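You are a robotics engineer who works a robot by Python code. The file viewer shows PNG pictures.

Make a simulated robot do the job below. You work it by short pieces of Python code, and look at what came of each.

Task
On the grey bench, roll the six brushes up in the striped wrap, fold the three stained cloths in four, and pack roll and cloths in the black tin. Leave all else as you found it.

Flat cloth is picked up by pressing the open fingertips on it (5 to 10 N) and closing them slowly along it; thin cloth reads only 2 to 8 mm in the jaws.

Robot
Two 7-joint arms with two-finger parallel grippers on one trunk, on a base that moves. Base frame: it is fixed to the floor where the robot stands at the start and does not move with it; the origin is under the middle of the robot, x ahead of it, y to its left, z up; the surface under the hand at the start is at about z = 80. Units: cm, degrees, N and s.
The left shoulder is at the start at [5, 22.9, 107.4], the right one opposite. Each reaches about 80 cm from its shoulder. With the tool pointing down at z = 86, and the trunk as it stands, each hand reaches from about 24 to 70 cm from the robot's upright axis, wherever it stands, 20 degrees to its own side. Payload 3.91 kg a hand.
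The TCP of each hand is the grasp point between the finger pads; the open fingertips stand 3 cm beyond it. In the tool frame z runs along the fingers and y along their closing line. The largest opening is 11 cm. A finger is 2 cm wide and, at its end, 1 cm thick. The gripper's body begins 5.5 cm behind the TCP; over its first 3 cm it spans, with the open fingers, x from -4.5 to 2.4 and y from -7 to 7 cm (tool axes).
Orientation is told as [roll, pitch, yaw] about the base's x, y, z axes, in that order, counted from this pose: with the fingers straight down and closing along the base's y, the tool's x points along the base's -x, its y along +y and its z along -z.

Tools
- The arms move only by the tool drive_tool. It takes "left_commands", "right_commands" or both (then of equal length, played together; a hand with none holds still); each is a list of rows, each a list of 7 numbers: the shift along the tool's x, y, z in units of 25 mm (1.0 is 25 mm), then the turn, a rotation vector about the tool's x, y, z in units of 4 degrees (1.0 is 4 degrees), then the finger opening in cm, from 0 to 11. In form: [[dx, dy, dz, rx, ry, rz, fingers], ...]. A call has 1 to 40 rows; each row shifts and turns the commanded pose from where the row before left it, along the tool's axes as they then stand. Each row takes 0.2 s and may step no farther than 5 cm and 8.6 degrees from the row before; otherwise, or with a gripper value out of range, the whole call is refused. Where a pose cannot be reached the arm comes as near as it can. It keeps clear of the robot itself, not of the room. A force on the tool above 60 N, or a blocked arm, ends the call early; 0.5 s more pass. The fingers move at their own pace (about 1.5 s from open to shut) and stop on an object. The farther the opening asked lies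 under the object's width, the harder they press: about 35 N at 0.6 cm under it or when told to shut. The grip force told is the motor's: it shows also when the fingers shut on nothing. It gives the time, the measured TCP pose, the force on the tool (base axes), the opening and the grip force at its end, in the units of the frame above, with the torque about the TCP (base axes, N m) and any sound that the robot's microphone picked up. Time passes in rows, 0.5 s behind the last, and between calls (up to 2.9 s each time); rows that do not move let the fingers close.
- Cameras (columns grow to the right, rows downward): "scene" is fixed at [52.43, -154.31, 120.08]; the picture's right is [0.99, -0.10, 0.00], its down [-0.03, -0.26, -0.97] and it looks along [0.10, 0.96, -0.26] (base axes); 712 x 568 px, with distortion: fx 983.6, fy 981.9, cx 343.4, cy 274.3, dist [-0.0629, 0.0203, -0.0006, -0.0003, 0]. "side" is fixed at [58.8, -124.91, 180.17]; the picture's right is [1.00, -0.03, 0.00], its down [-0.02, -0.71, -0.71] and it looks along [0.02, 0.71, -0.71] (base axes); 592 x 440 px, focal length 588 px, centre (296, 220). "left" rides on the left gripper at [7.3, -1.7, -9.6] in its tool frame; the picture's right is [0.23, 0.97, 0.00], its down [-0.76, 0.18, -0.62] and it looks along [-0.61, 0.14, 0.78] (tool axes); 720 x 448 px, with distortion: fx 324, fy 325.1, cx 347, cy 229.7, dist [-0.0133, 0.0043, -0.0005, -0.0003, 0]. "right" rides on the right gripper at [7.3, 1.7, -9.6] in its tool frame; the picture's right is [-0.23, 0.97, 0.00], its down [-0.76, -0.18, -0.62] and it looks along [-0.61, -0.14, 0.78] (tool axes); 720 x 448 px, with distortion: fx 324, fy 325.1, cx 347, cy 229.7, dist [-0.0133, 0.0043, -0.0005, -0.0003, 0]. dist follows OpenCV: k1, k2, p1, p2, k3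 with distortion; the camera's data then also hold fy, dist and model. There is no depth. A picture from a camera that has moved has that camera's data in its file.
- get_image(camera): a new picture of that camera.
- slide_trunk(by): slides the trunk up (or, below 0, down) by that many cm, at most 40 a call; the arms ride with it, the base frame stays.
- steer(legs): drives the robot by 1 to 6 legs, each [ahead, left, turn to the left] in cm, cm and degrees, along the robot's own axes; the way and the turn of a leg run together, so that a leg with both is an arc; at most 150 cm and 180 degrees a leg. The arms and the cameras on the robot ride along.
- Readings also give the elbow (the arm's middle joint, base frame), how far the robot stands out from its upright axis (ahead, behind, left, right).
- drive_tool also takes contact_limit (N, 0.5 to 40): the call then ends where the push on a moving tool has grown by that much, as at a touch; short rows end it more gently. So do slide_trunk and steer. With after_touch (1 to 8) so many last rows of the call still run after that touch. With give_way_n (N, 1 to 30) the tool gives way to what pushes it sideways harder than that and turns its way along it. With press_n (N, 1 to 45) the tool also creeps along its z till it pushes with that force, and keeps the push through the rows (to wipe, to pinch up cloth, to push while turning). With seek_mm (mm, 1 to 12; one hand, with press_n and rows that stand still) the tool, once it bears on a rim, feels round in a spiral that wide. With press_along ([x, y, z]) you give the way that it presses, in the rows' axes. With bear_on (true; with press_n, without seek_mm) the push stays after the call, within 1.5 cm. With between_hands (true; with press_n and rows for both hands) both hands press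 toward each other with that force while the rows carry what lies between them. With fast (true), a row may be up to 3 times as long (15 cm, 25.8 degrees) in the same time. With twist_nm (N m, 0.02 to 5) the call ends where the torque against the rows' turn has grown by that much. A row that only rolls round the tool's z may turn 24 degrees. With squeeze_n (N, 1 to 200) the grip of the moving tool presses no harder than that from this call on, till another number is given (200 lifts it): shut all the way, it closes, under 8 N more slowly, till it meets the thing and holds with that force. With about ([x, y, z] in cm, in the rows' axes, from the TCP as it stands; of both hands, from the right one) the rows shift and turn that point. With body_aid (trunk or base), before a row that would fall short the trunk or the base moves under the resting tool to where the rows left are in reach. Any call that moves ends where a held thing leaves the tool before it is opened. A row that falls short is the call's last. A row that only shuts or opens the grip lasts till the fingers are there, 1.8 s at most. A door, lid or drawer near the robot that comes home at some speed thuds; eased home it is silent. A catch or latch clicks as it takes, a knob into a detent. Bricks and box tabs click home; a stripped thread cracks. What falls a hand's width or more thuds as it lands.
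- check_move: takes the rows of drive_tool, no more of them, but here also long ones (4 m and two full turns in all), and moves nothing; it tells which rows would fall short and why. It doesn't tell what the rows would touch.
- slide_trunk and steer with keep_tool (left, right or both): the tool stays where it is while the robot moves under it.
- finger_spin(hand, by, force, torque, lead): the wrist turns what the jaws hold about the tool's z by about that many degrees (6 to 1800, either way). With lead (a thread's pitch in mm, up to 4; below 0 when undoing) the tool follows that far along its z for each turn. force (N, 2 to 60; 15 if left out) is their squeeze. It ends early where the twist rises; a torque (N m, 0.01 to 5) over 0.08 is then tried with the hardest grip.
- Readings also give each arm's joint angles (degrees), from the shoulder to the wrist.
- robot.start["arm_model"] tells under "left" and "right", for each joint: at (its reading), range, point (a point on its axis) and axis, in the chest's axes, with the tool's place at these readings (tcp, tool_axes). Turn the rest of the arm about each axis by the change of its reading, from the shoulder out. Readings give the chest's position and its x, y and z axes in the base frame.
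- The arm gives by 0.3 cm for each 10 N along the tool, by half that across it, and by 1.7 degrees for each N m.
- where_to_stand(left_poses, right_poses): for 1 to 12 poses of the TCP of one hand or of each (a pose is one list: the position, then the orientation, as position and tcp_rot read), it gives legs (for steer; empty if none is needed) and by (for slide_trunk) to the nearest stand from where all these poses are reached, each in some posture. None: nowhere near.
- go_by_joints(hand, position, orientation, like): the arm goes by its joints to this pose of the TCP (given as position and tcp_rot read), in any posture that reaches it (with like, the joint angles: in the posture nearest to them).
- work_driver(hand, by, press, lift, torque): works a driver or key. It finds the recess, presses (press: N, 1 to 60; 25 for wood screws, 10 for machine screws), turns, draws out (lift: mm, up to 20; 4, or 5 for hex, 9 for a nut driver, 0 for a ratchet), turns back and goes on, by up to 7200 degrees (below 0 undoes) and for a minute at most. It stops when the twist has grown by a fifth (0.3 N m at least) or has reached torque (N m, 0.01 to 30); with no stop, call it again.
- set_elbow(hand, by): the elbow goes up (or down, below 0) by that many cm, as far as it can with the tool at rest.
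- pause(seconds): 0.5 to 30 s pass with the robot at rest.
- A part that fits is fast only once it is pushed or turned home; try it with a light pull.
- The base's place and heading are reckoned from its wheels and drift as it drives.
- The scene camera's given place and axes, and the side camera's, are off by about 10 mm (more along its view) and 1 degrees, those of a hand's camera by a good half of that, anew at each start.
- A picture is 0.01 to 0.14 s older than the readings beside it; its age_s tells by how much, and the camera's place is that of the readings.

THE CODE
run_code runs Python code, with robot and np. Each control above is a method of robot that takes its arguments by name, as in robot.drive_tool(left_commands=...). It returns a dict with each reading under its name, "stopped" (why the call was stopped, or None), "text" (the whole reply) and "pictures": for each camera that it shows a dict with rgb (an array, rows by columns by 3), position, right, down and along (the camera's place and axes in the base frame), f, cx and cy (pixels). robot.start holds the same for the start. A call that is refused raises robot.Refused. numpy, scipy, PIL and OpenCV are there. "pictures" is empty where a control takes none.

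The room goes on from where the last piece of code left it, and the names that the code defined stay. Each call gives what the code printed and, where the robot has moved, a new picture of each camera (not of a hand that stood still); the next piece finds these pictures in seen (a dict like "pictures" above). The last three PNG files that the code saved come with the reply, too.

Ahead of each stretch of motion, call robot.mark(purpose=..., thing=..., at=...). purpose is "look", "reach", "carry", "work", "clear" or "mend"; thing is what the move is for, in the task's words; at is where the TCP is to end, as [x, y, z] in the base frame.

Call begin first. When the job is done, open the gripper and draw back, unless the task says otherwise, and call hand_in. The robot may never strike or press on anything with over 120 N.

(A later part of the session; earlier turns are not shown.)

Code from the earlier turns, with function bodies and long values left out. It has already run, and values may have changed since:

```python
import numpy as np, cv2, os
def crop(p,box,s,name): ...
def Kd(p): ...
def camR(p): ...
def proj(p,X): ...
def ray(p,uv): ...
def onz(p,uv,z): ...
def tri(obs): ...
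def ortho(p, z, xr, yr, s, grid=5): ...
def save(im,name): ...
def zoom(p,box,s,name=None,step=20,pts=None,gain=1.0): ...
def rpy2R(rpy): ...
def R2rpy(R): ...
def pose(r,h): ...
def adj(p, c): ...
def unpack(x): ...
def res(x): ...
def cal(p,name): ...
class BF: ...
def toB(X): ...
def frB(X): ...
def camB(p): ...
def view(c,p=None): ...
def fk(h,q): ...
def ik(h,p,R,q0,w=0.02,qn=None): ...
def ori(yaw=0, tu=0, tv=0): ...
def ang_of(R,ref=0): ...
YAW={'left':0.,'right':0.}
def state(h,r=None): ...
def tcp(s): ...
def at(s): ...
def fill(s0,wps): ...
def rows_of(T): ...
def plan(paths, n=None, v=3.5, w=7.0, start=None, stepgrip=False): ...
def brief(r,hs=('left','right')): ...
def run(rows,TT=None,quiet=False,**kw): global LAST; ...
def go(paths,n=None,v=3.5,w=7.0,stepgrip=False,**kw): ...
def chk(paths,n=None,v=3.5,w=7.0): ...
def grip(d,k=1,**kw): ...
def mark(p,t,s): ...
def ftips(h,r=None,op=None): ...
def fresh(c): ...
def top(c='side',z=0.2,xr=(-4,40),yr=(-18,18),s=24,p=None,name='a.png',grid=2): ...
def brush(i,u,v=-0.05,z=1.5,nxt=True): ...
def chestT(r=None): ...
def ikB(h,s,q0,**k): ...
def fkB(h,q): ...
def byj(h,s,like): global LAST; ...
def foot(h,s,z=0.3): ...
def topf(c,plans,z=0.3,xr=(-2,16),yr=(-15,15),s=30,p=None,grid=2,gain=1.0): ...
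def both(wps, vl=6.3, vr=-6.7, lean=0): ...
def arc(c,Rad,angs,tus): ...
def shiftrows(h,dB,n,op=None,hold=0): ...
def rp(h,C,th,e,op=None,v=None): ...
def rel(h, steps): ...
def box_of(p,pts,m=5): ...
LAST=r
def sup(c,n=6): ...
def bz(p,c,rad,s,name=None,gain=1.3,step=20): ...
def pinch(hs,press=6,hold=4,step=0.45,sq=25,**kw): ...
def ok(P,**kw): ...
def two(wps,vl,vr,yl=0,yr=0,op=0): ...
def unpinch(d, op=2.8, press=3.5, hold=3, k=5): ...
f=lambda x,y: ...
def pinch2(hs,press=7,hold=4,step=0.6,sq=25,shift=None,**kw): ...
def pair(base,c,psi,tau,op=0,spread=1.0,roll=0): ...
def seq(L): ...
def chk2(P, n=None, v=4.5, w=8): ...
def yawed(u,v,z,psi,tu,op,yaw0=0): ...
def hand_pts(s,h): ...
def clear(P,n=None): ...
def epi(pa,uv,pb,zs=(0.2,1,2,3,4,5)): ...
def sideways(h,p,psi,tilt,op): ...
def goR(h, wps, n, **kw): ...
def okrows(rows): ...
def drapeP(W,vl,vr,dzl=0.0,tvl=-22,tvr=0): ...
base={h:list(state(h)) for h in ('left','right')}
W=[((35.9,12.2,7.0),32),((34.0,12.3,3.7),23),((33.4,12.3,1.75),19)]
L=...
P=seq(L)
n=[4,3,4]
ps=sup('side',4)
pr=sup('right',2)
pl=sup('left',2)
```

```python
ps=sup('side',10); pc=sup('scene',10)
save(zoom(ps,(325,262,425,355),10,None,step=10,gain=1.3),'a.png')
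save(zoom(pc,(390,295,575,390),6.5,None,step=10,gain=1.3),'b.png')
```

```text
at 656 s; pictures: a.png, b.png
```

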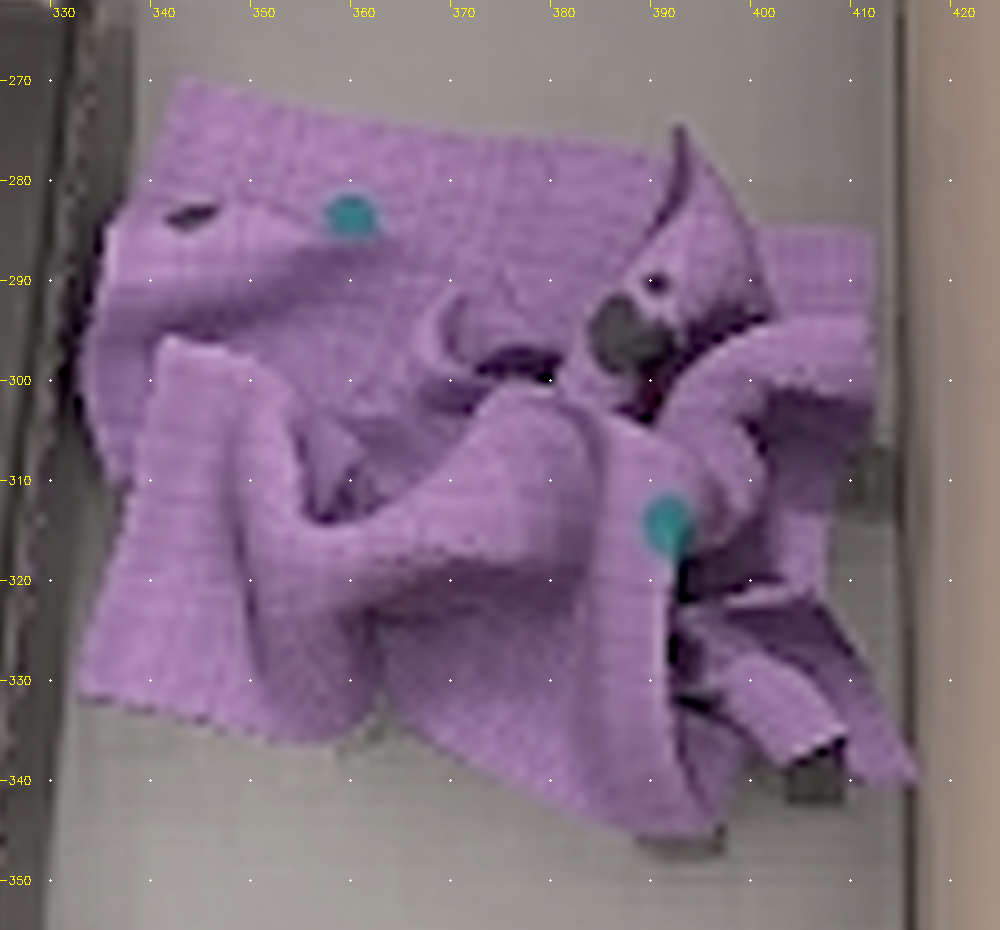

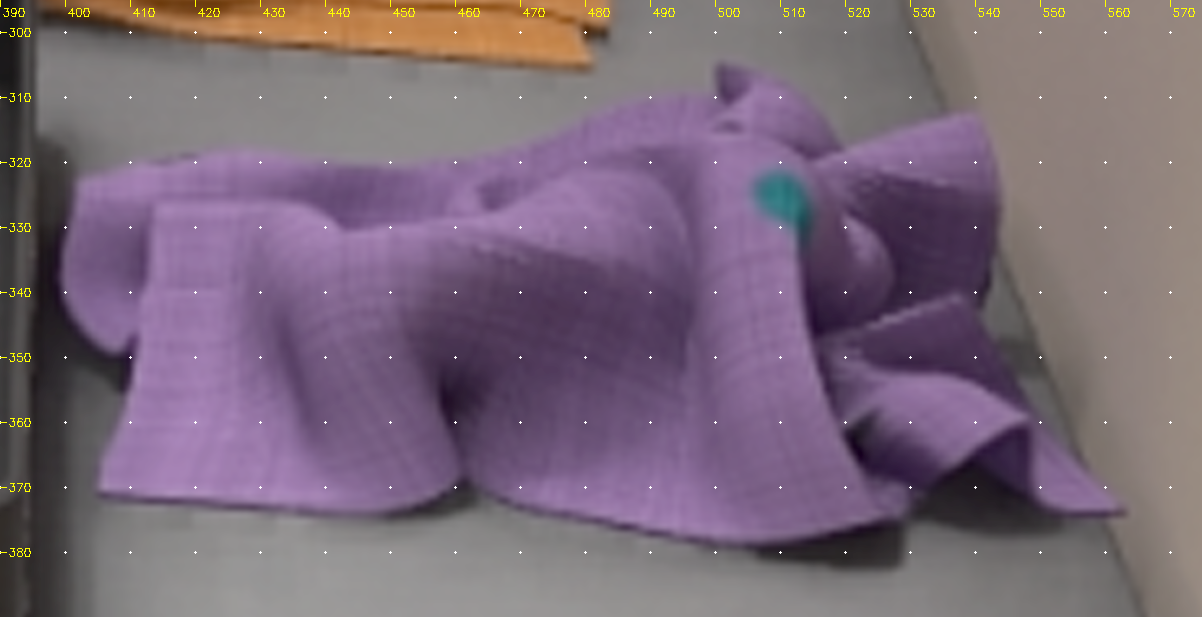

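```python
print(onz(ps,[(343,269.5),(332.5,331.5),(390,277),(338,283)],0.2).round(1))
print(tri([(ps,(336,284)),(pc,(402,323))]),tri([(ps,(341,296)),(pc,(413.5,326.5))]))
for s in ([36,-19.9,0.3,-90,0,0,3.6],[36.6,-19.9,0.3,-90,0,0,3.6],[37.2,-19.9,0.3,-90,0,0,3.6],yawed(36,-20.3,0.3,-12,0,3.6,-90),[34.3,-21.7,0.4,0,7,0,3.6]):
    P={'right':[[33,-12,8]+list(s[3:]),[s[0]-0.5,s[1],5]+list(s[3:]),s]}
    print(np.round(s,1)); chk(P); clear(P)
```

```text
[[ 33.3 -18.7   0.2]
 [ 32.6 -35.2   0.2]
 [ 43.7 -19.4   0.2]
 [ 32.6 -22.7   0.2]]
(array([ 32.18896431, -24.26443965,   1.76368991]), [array([ 0.1, -0. ]), array([-0.1, -0. ])]) (array([ 33.50437867, -28.02575909,   2.73232935]), [array([-0., -0.]), array([ 0., -0.])])
[ 36.  -19.9   0.3 -90.    0.    0.    3.6]
13 rows: every row is in reach
{'r:tinL': np.float64(2.8), 'r:tinF': np.float64(1.0), 'r:bench': np.float64(0.3)}
[ 36.6 -19.9   0.3 -90.    0.    0.    3.6]
13 rows: every row is in reach
{'r:tinL': np.float64(2.9), 'r:tinF': np.float64(1.6), 'r:bench': np.float64(0.3)}
[ 37.2 -19.9   0.3 -90.    0.    0.    3.6]
13 rows: every row is in reach
{'r:tinF': np.float64(2.2), 'r:bench': np.float64(0.3)}
[  36.   -20.3    0.3 -102.    -0.     0.     3.6]
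13 rows: every row is in reach
{'r:tinL': np.float64(2.7), 'r:tinF': np.float64(0.9), 'r:bench': np.float64(0.3)}
[ 34.3 -21.7   0.4   0.    7.    0.    3.6]
21 rows: every row is in reach
{'r:tinL': np.float64(2.6), 'r:tinF': np.float64(1.1), 'r:bench': np.float64(0.28)}
at 656 s; pictures: scene, side
```

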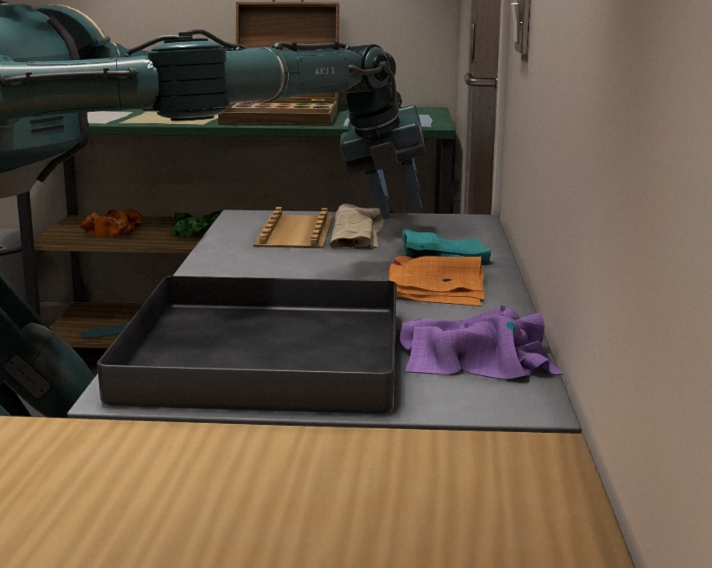

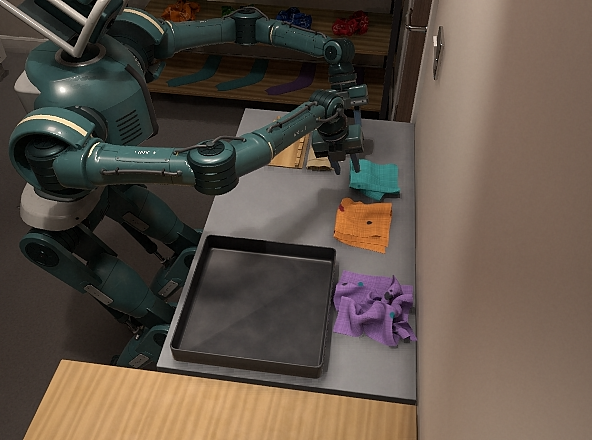

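```python
P={'right':[[33,-4,9,-92,8,6,3.6],[35.6,-17,7,-95,1,1,3.6],[36.1,-20.0,2.6,-95,0,0,3.6]],
   'left':[[27,16,11,-90,10,-36,3.6],[22,14,15,-90,3,-50,3.6],[20,13,17,-90,0,-56,3.4]]}
n=[5,5,5]; ok(P,n=n); clear(P,n)
mark('reach','purple cloth',P['right'][-1])
go(P,n=n)
pr=sup('right',3); S=[state('right')]; S[0][2]=0.3
save(topf('right',S,0.25,(29,45),(-28,-14),50,p=pr,grid=1,gain=1.2),'a.png')
```

```text
15 rows: every row is in reach
{'r:tinL': np.float64(2.8), 'r:tinF': np.float64(1.5), 'r:bench': np.float64(2.6), 'l:bench': np.float64(6.96)}
right [35.95, -19.96, 2.49, -95.05, -0.48, 0.24, 3.6] w 3.62 gf 0.0 F [0.2, 0.2, 0.1] q [88, 14, -94, 34, 93, -86, 115]
left [19.96, 12.95, 17.03, -89.88, 0.04, -55.8, 3.4] w 3.59 gf 0.0 F [-0.5, -0.3, 0.0] q [73, 55, -63, 95, 126, -69, -56]
t 659.2 stopped None ["left joints allow a turn about the tool's z of: [120.0, -250.0]", "right joints allow a turn about the tool's z of: [50.0, -280.0]"]
at 659 s; pictures: scene, right, left, side, a.png
```

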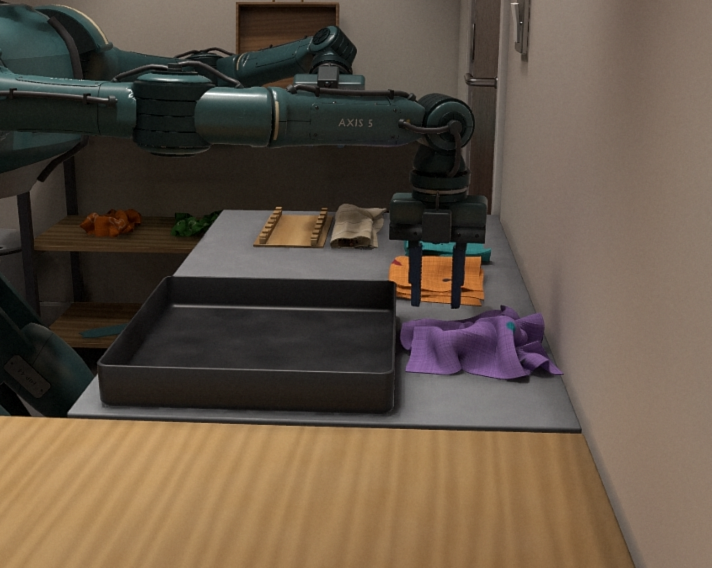

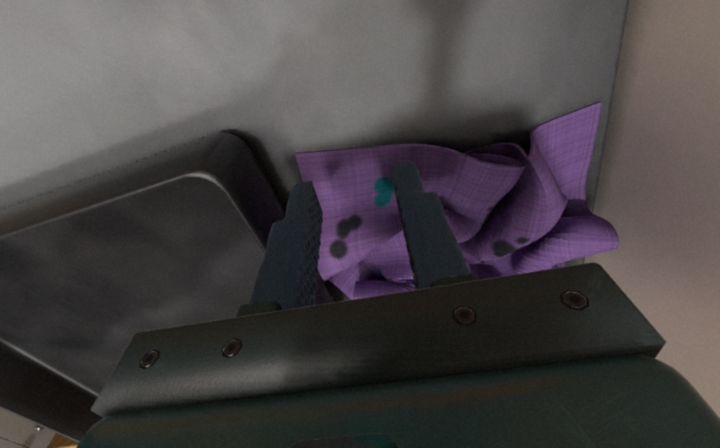

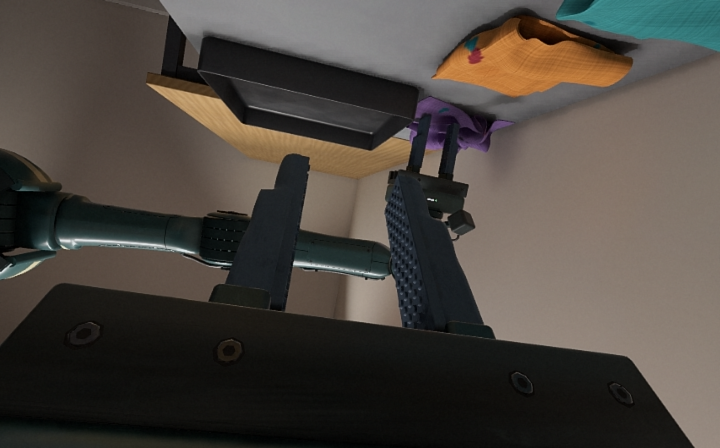

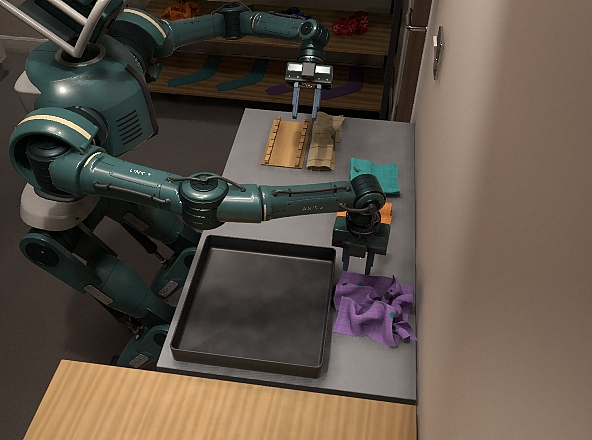

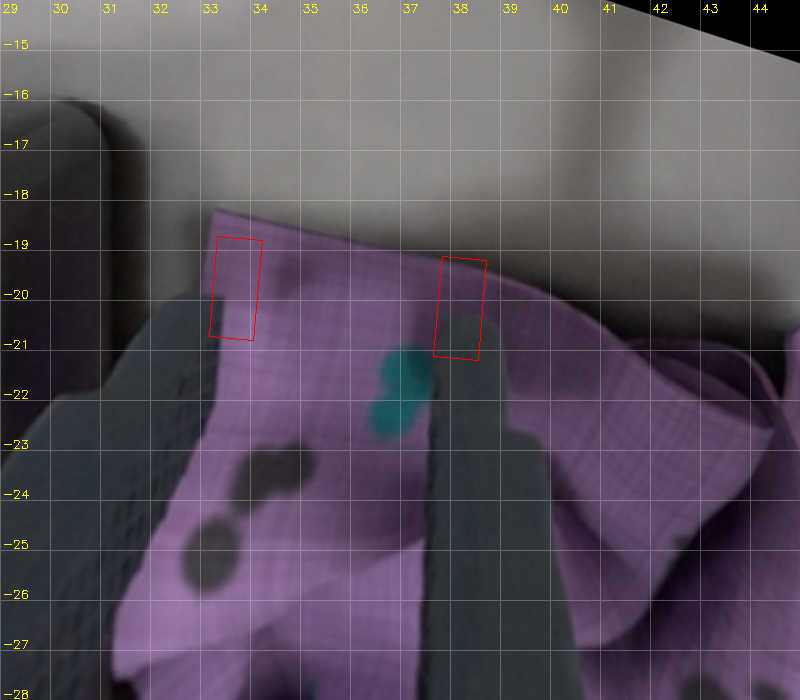

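```python
s=[35.9,-19.95,0.38,-100,0,0,3.6]
mark('reach','purple cloth',s)
go({'right':[s]},n=[4])
r=pinch2(['right'],press=7,hold=4,step=0.45)
```

```text
right [35.93, -19.94, 0.35, -100.05, -0.15, -0.28, 3.6] w 3.62 gf 0.2 F [0.4, 0.1, 0.2] q [87, 14, -98, 34, 95, -83, 120]
t 660.4 stopped None ["right joints allow a turn about the tool's z of: [50.0, -290.0]"]
right [36.02, -19.9, 0.0, -99.85, 0.51, 0.01, 0.0] w 0.24 gf 23.6 F [1.3, 0.7, 6.2] q [86, 14, -97, 35, 94, -82, 120]
t 664.3 stopped None ["right joints allow a turn about the tool's z of: [50.0, -290.0]"]
at 664 s; pictures: scene, right, side
```

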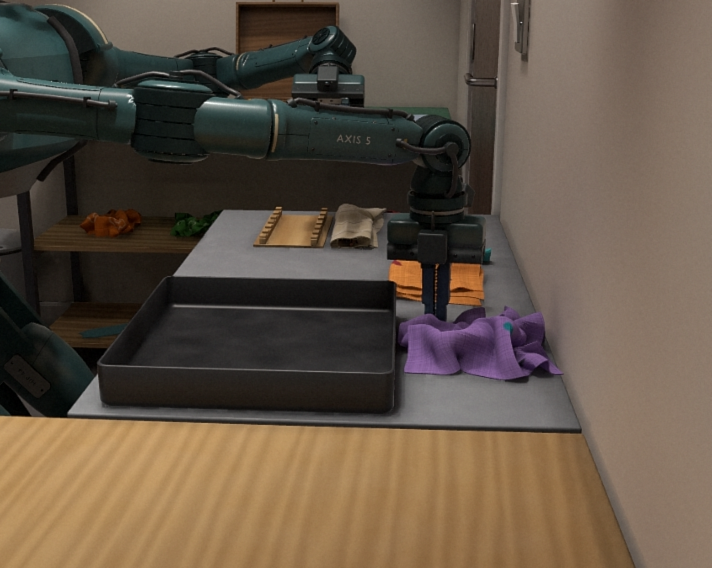

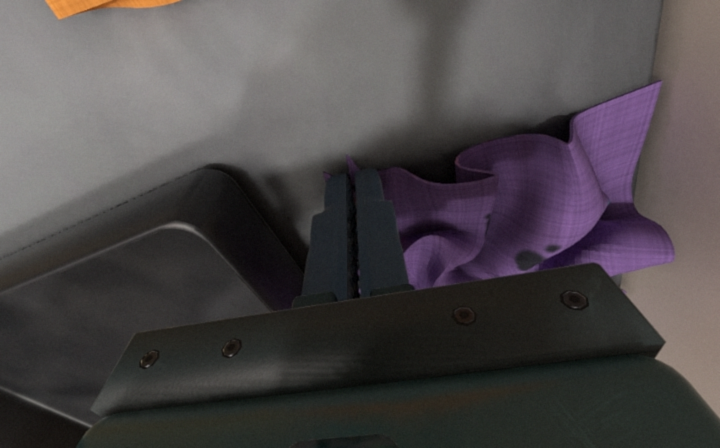

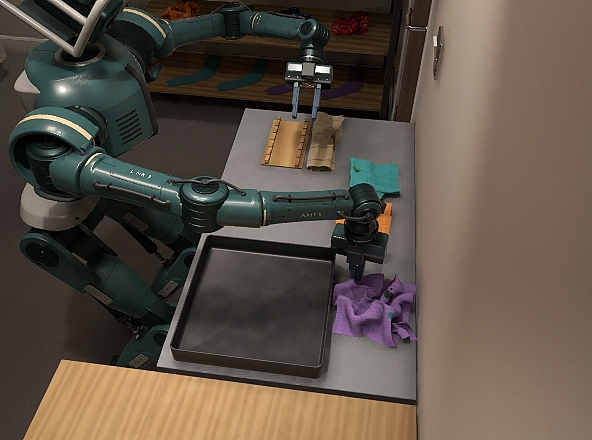

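```python
P={'right':[[36,-21,13,-98,13,0,0],[36,-23,27,-93,30,0,0],[31.5,-18,37.5,-85,28,3,0],[21,-5,37.5,-70,8,6,0]]}
n=[5,5,5,7]; ok(P,n=n); clear(P,n)
mark('carry','purple cloth',P['right'][-1])
go(P,n=n)
robot.pause(seconds=1.5)
ps=sup('side',3); pc=sup('scene',3); pr=sup('right',3); pl=sup('left',3)
save(bz(ps,np.array([21,-4,20.]),20,700),'a.png')
save(zoom(pl,(220,20,480,300),3,None,step=20,gain=1.7),'b.png')
```

```text
22 rows: every row is in reach
{'r:tinF': np.float64(2.7), 'r:bench': np.float64(-0.01)}
right [21.2, -4.92, 37.13, -70.27, 7.56, 5.85, 0.0] w 0.24 gf 23.4 F [0.4, 0.2, -0.4] q [124, 14, -84, 63, 112, -107, 125]
t 669.2 stopped None ["right joints allow a turn about the tool's z of: [50.0, -300.0]"]
at 672 s; pictures: scene, right, side, a.png, b.png
```

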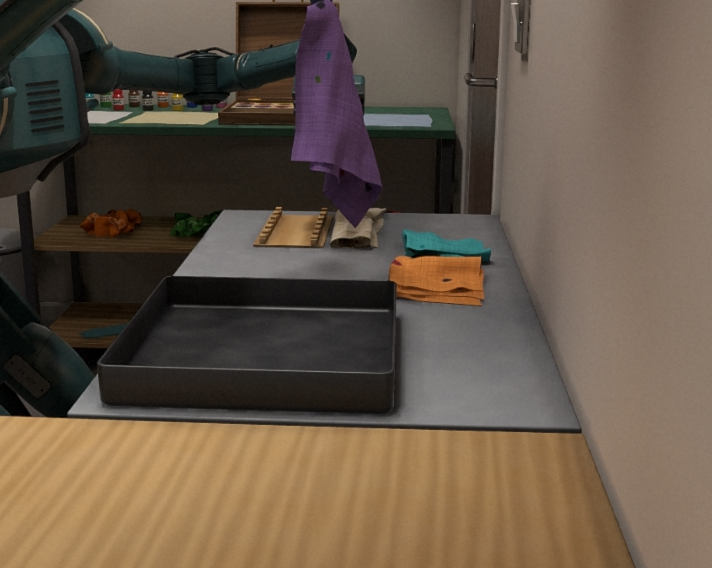

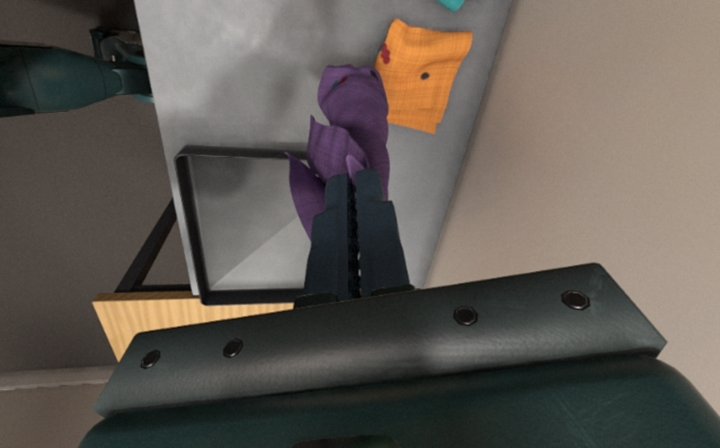

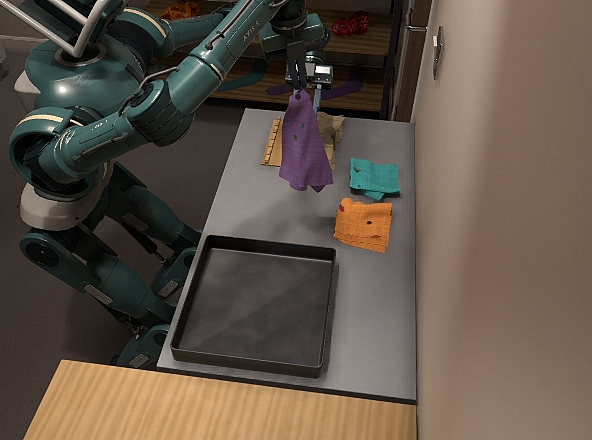

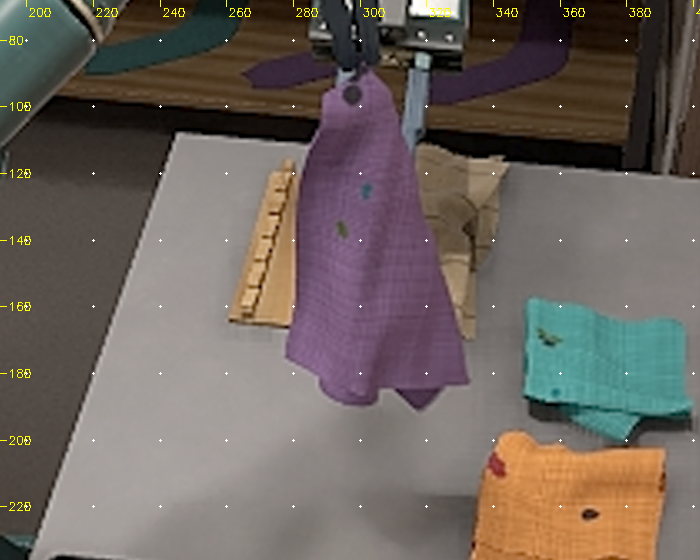

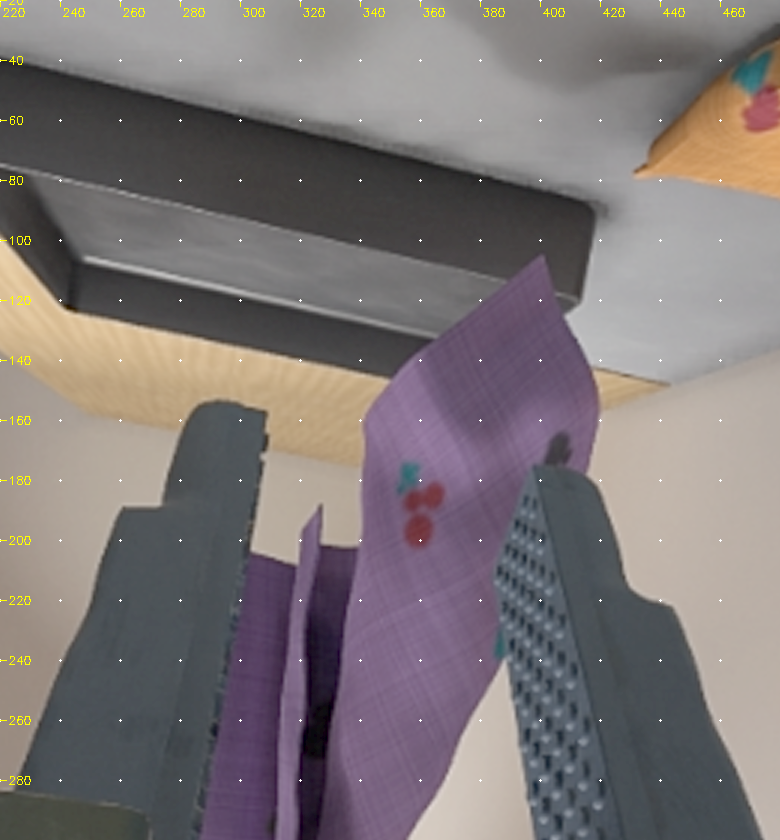

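```python
print('flap',tri([(pl,(326.5,188)),(pr,(310.5,116))]))
print('low',tri([(pl,(400.5,105)),(pc,(356,227)),(ps,(319,191))]))
print('scene left',tri([(pc,(292,160)),(ps,(277.5,175))]),tri([(pc,(292,160)),(pr,(288,153))]))
print('scene right',tri([(pc,(383,186)),(ps,(332.5,183))]))
save(zoom(pr,(270,50,410,240),5,None,step=10,gain=1.9),'a.png')
save(zoom(pc,(280,0,400,235),4,None,step=20,gain=1.6),'b.png')
```

```text
flap (array([20.25297246, -6.86287385, 16.52734523]), [array([-0.1, -0. ]), array([0.1, 0. ])])
low (array([25.62796004, -2.81202395,  7.97695787]), [array([ 3.7, -0.2]), array([-0.5, -1.5]), array([-1.2,  0.7])])
scene left (array([17.68907044, -9.99132099, 18.23206034]), [array([-1.5, -0.2]), array([0.9, 0.1])]) (array([ 17.97827635, -10.28613244,  18.27208659]), [array([ 0.5, -0. ]), array([-0.6,  0. ])])
scene right (array([29.2106648 , -6.36758632, 14.27779735]), [array([-1.2, -0.1]), array([0.7, 0.1])])
at 672 s; pictures: a.png, b.png
```

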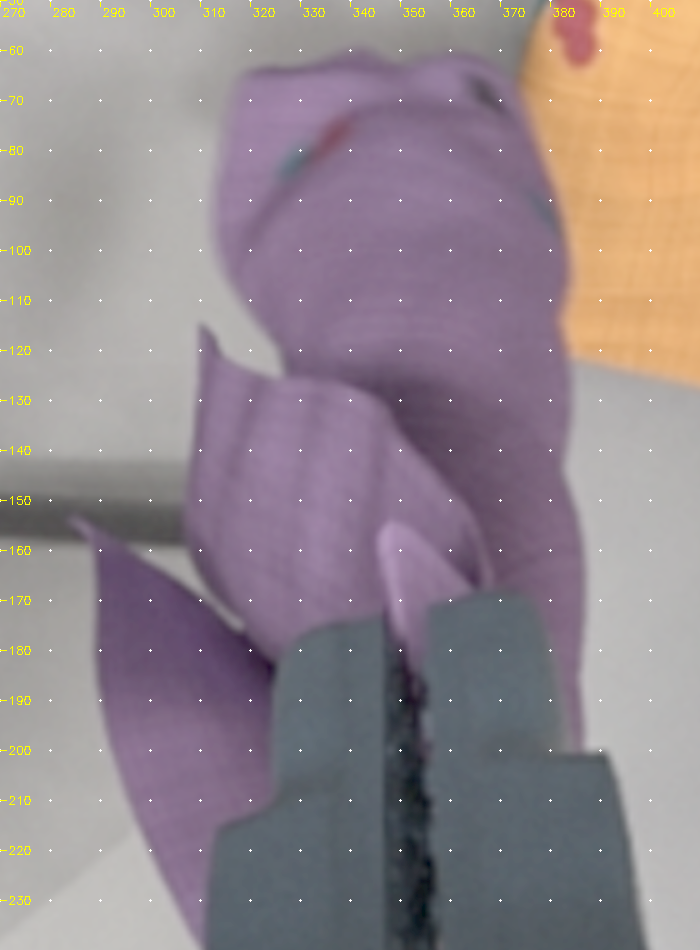

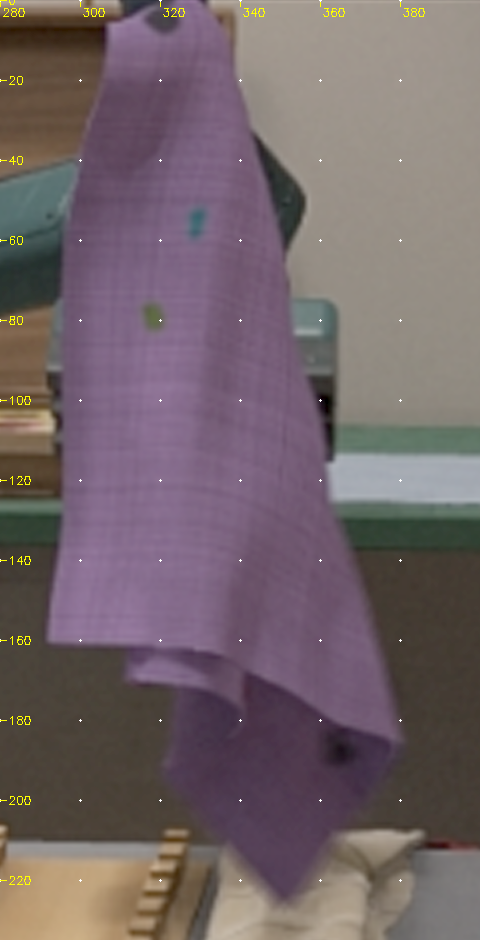

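```python
Dc=np.array([20.25,-6.86,16.5])
Q=sideways('left',(0,0,0),52,76,3)[0]; d=Q[:,2]; print(d.round(2),Q[:,1].round(2),Q[:,0].round(2))
Qm=sideways('left',(0,0,0),26,66,3)[0]
G=Dc-0.8*Q[:,0]-0.3*Q[:,1]
rows={'left':goR('left',[(Qm,np.array([17,3,17.8]),3.2),(Q,G-3.2*d,3.0)],[7,8])}; okrows(rows)
mark('reach','purple cloth',list(G)+list(ang_of(Q,-90))+[3.0])
run(rows)
pl2=sup('left',3); pr2=sup('right',3)
save(zoom(pl2,(240,40,480,300),3.5,None,step=20,gain=1.7,pts=[Dc]),'a.png')
save(zoom(pr2,(200,30,410,240),4,None,step=20,gain=1.9,pts=[Dc]),'b.png')
```

```text
[ 0.76 -0.6  -0.24] [ 0.62  0.79 -0.  ] [-0.19  0.15 -0.97]
every row is in reach
left [17.76, -5.27, 18.09, -10.46, 72.55, -36.77, 3.0] w 3.0 gf 0.0 F [-0.2, -0.6, 0.1] q [56, 28, -68, 131, 8, -65, 57]
t 675.4 stopped None ["left joints allow a turn about the tool's z of: [330.0, -130.0]"]
at 675 s; pictures: scene, left, side, a.png, b.png
```

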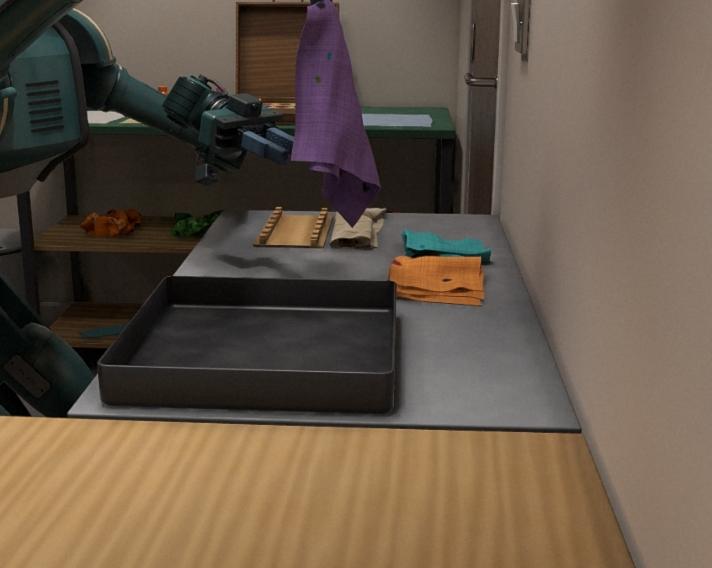

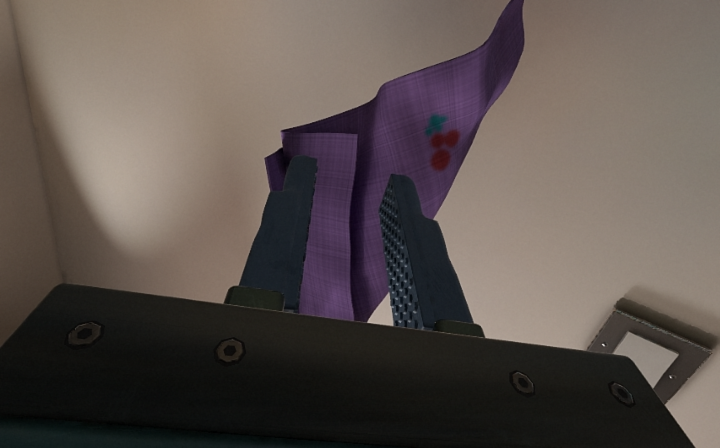

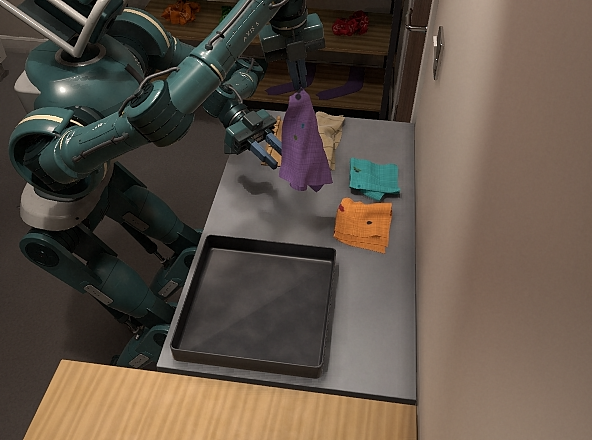

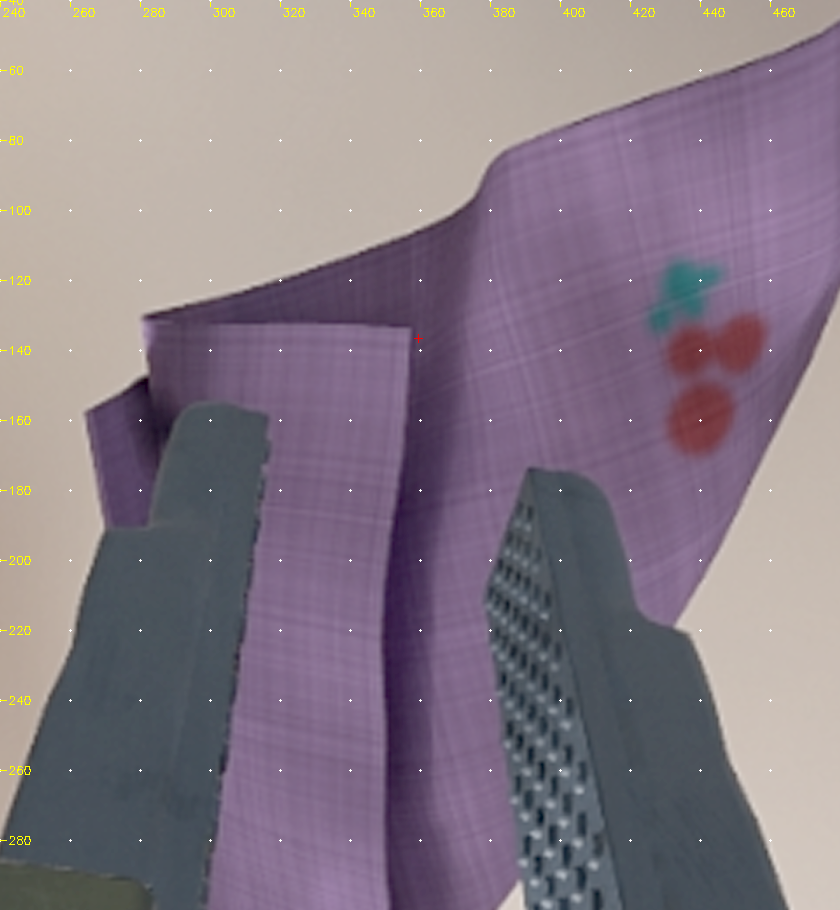

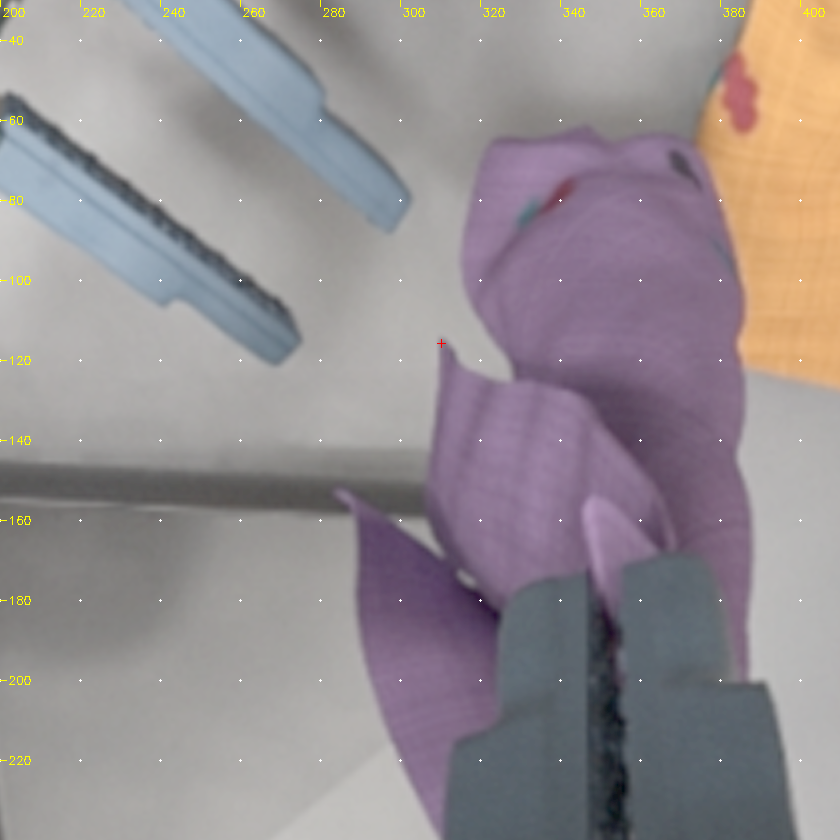

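```python
D3,e=tri([(pl,(326.5,188)),(pl2,(357,133))]); print(D3.round(2),e)
F3,e=tri([(pr2,(307,160)),(pl2,(281,131))]); print(F3.round(2),e)
Q=sideways('left',(0,0,0),22,76,3)[0]; d=Q[:,2]
G=D3+2.1*d-0.75*Q[:,0]-0.65*Q[:,1]; print(G.round(1))
rows={'left':goR('left',[(Q,G-4.0*d,3.0),(Q,G,3.0)],[6,6])}; okrows(rows)
mark('reach','purple cloth',list(G)+list(ang_of(Q,-90))+[3.0])
run(rows)
p1=fresh('left'); p2=fresh('right')
save(zoom(p1,(240,60,480,300),3,None,step=20,gain=1.7),'a.png')
save(zoom(p2,(200,30,410,240),3.5,None,step=20,gain=1.9),'b.png')
```

```text
[20.29 -7.08 16.45] [array([ 0.2, -0.7]), array([-0.5,  1.4])]
[ 19.91 -11.41  17.44] [array([-1.5,  1.4]), array([ 3.9, -0.1])]
[20.5 -9.4 16.7]
every row is in reach
left [20.52, -9.4, 16.72, -30.42, 56.83, -63.95, 3.0] w 3.0 gf 0.0 F [0.0, -0.3, 0.1] q [76, 34, -84, 110, 54, -17, 25]
t 678.1 stopped None ["left joints allow a turn about the tool's z of: [350.0, -200.0]"]
at 678 s; pictures: scene, left, side, a.png, b.png
```

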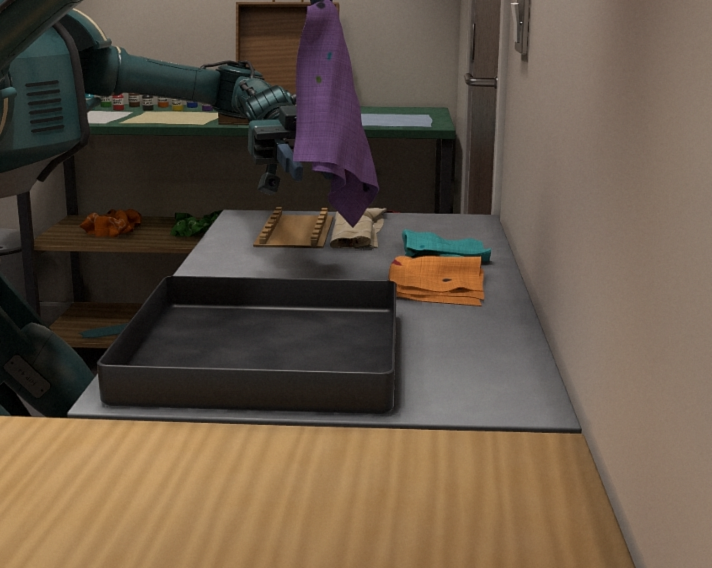

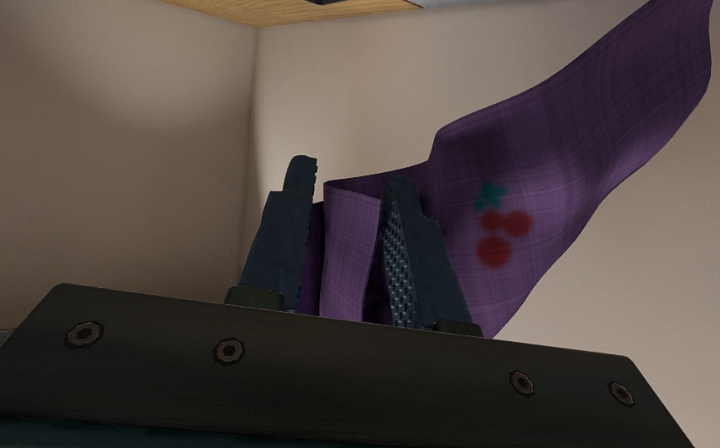

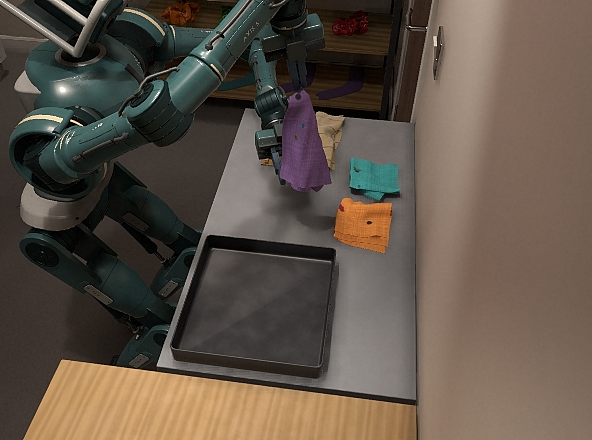

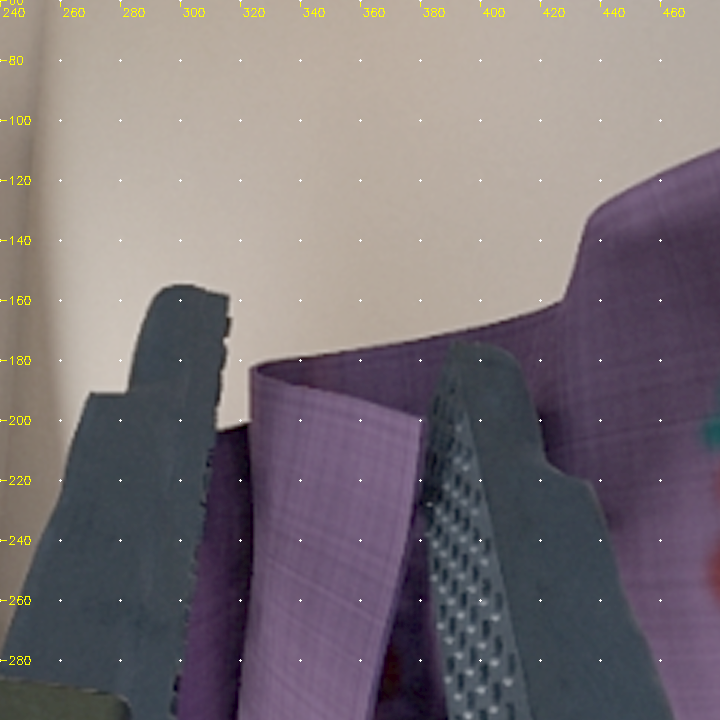

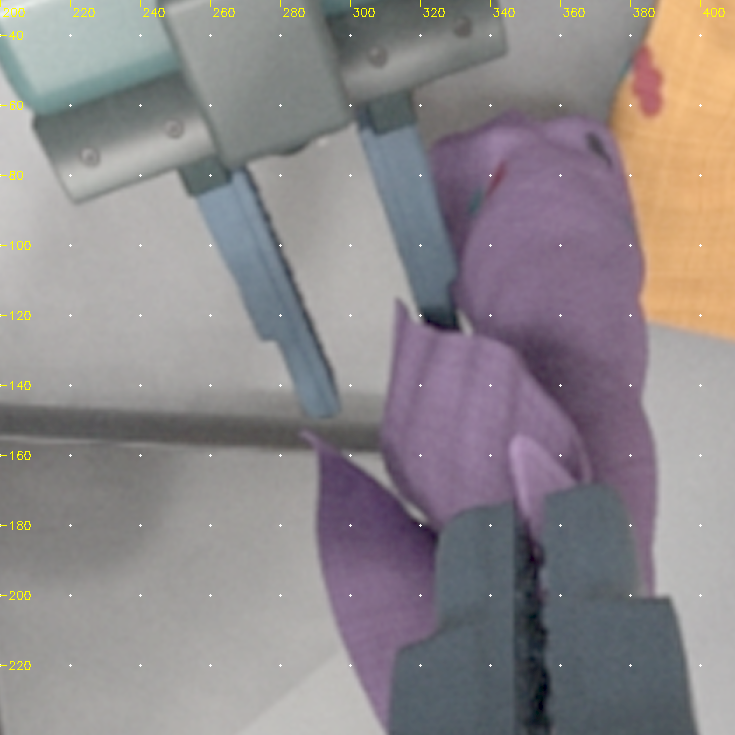

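```python
run({'left':[[-0.22,0,0,0,0,0,3.0],[0,0,0,0,0,0,0],[0,0,0,0,0,0,0]]},squeeze_n=25)
assert LAST['left_grip_width']>0.05
Qm=sideways('left',(0,0,0),11,42,0)[0]
rows={'left':goR('left',[(Qm,np.array([16.3,1.5,23.0]),0),(ori(-90,0,0),np.array([10.5,10.6,27.0]),0)],[9,10]),
      'right':goR('right',[(ori(-36,-3,4),np.array([14.5,-8,34.5]),0),(ori(0,-14,0),np.array([8.3,-8.2,27.0]),0)],[9,10])}
okrows(rows)
mark('work','purple cloth',[8.3,-8.2,27,0,-14,0,0])
YAW['left']=-90;YAW['right']=0
run(rows)
save(bz(sup('side',2),np.array([10,0,14.]),18,700),'a.png')
save(bz(sup('scene',2),np.array([10,0,14.]),18,700),'b.png')
```

```text
left [20.61, -9.48, 17.19, -30.3, 56.94, -63.87, 0.0] w 0.19 gf 21.0 F [-0.2, -0.1, -0.1] q [77, 34, -84, 110, 55, -17, 25]
t 680.0 stopped None ["left joints allow a turn about the tool's z of: [350.0, -200.0]"]
every row is in reach
left [10.59, 10.66, 27.09, -90.05, -0.2, 0.2, 0.0] w 0.19 gf 21.8 F [-0.6, -0.5, -0.3] q [127, 32, -97, 101, 124, -98, -21]
right [8.29, -8.15, 26.92, 0.34, -13.8, 0.12, 0.0] w 0.24 gf 23.8 F [0.0, 0.3, 0.1] q [117, 27, -88, 94, 129, -107, 74]
t 684.3 stopped None ["left joints allow a turn about the tool's z of: [160.0, -220.0]", "right joints allow a turn about the tool's z of: [130.0, -250.0]"]
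at 685 s; pictures: scene, right, left, side, a.png, b.png
```

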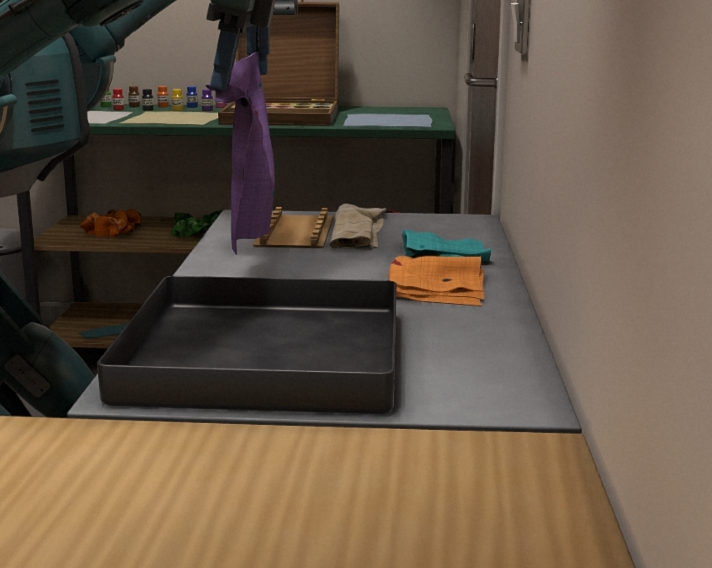

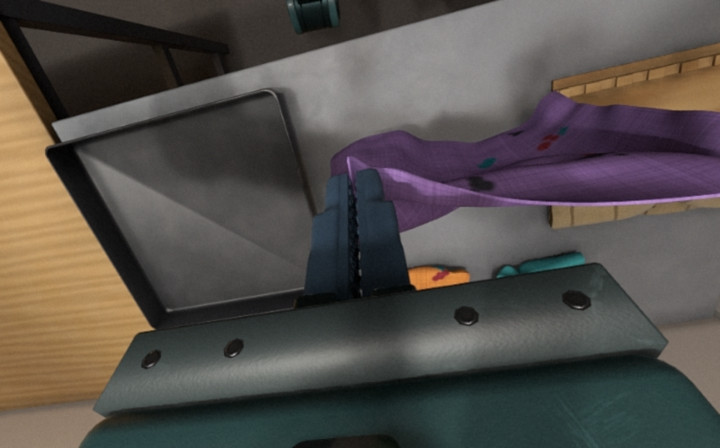

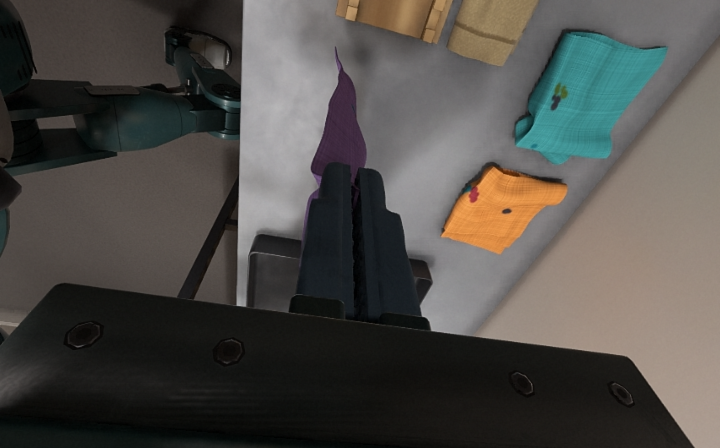

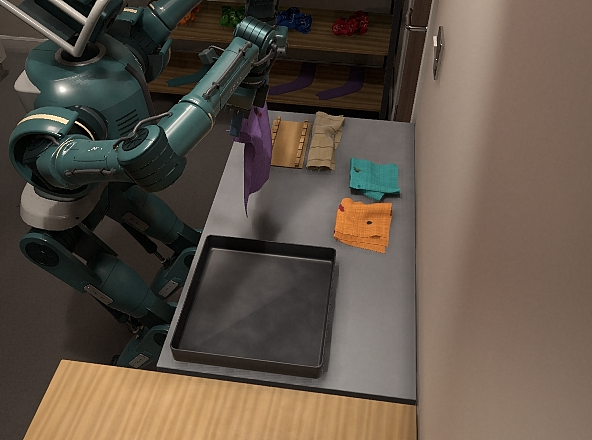

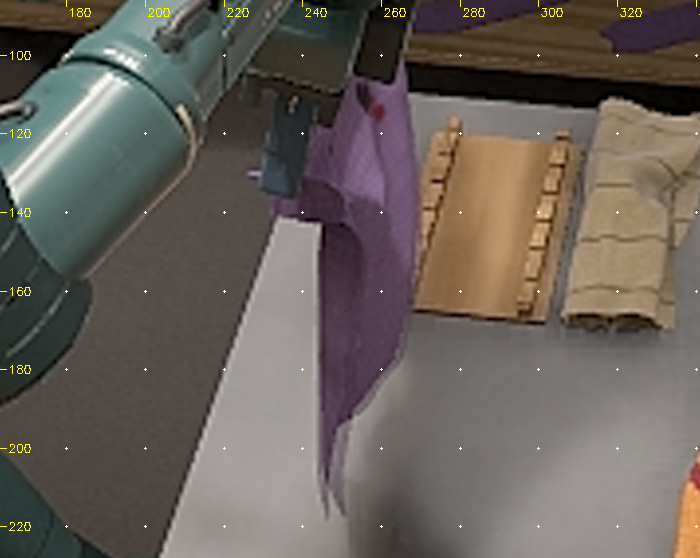

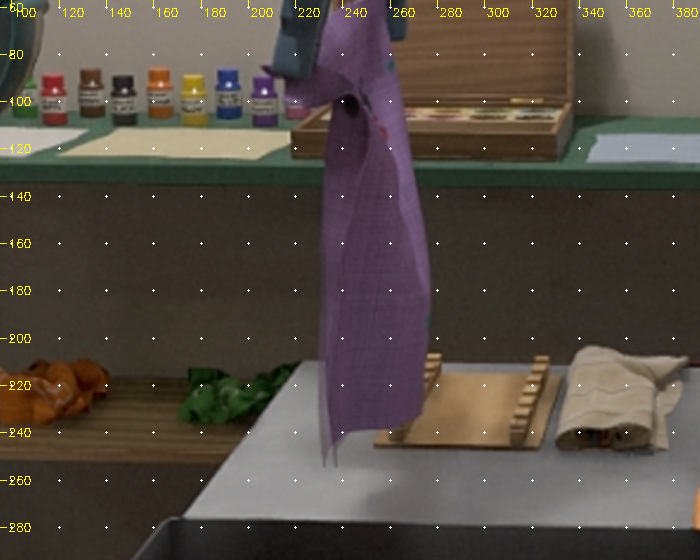

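```python
robot.pause(seconds=1.5)
pc=fresh('scene'); ps=fresh('side'); pr=fresh('right'); pl=fresh('left')
save(np.hstack([zoom(pc,(195,40,300,275),3.6,None,step=10,gain=1.5),zoom(ps,(215,85,300,235),5.64,None,step=10,gain=1.5)[:846]]),'a.png')
save(zoom(pr,(300,60,720,260),3,None,step=20,gain=1.7),'b.png')
save(zoom(pl,(280,20,420,240),4,None,step=20,gain=1.7),'c.png')
```

```text
at 689 s; pictures: scene, side, a.png, b.png, c.png
```

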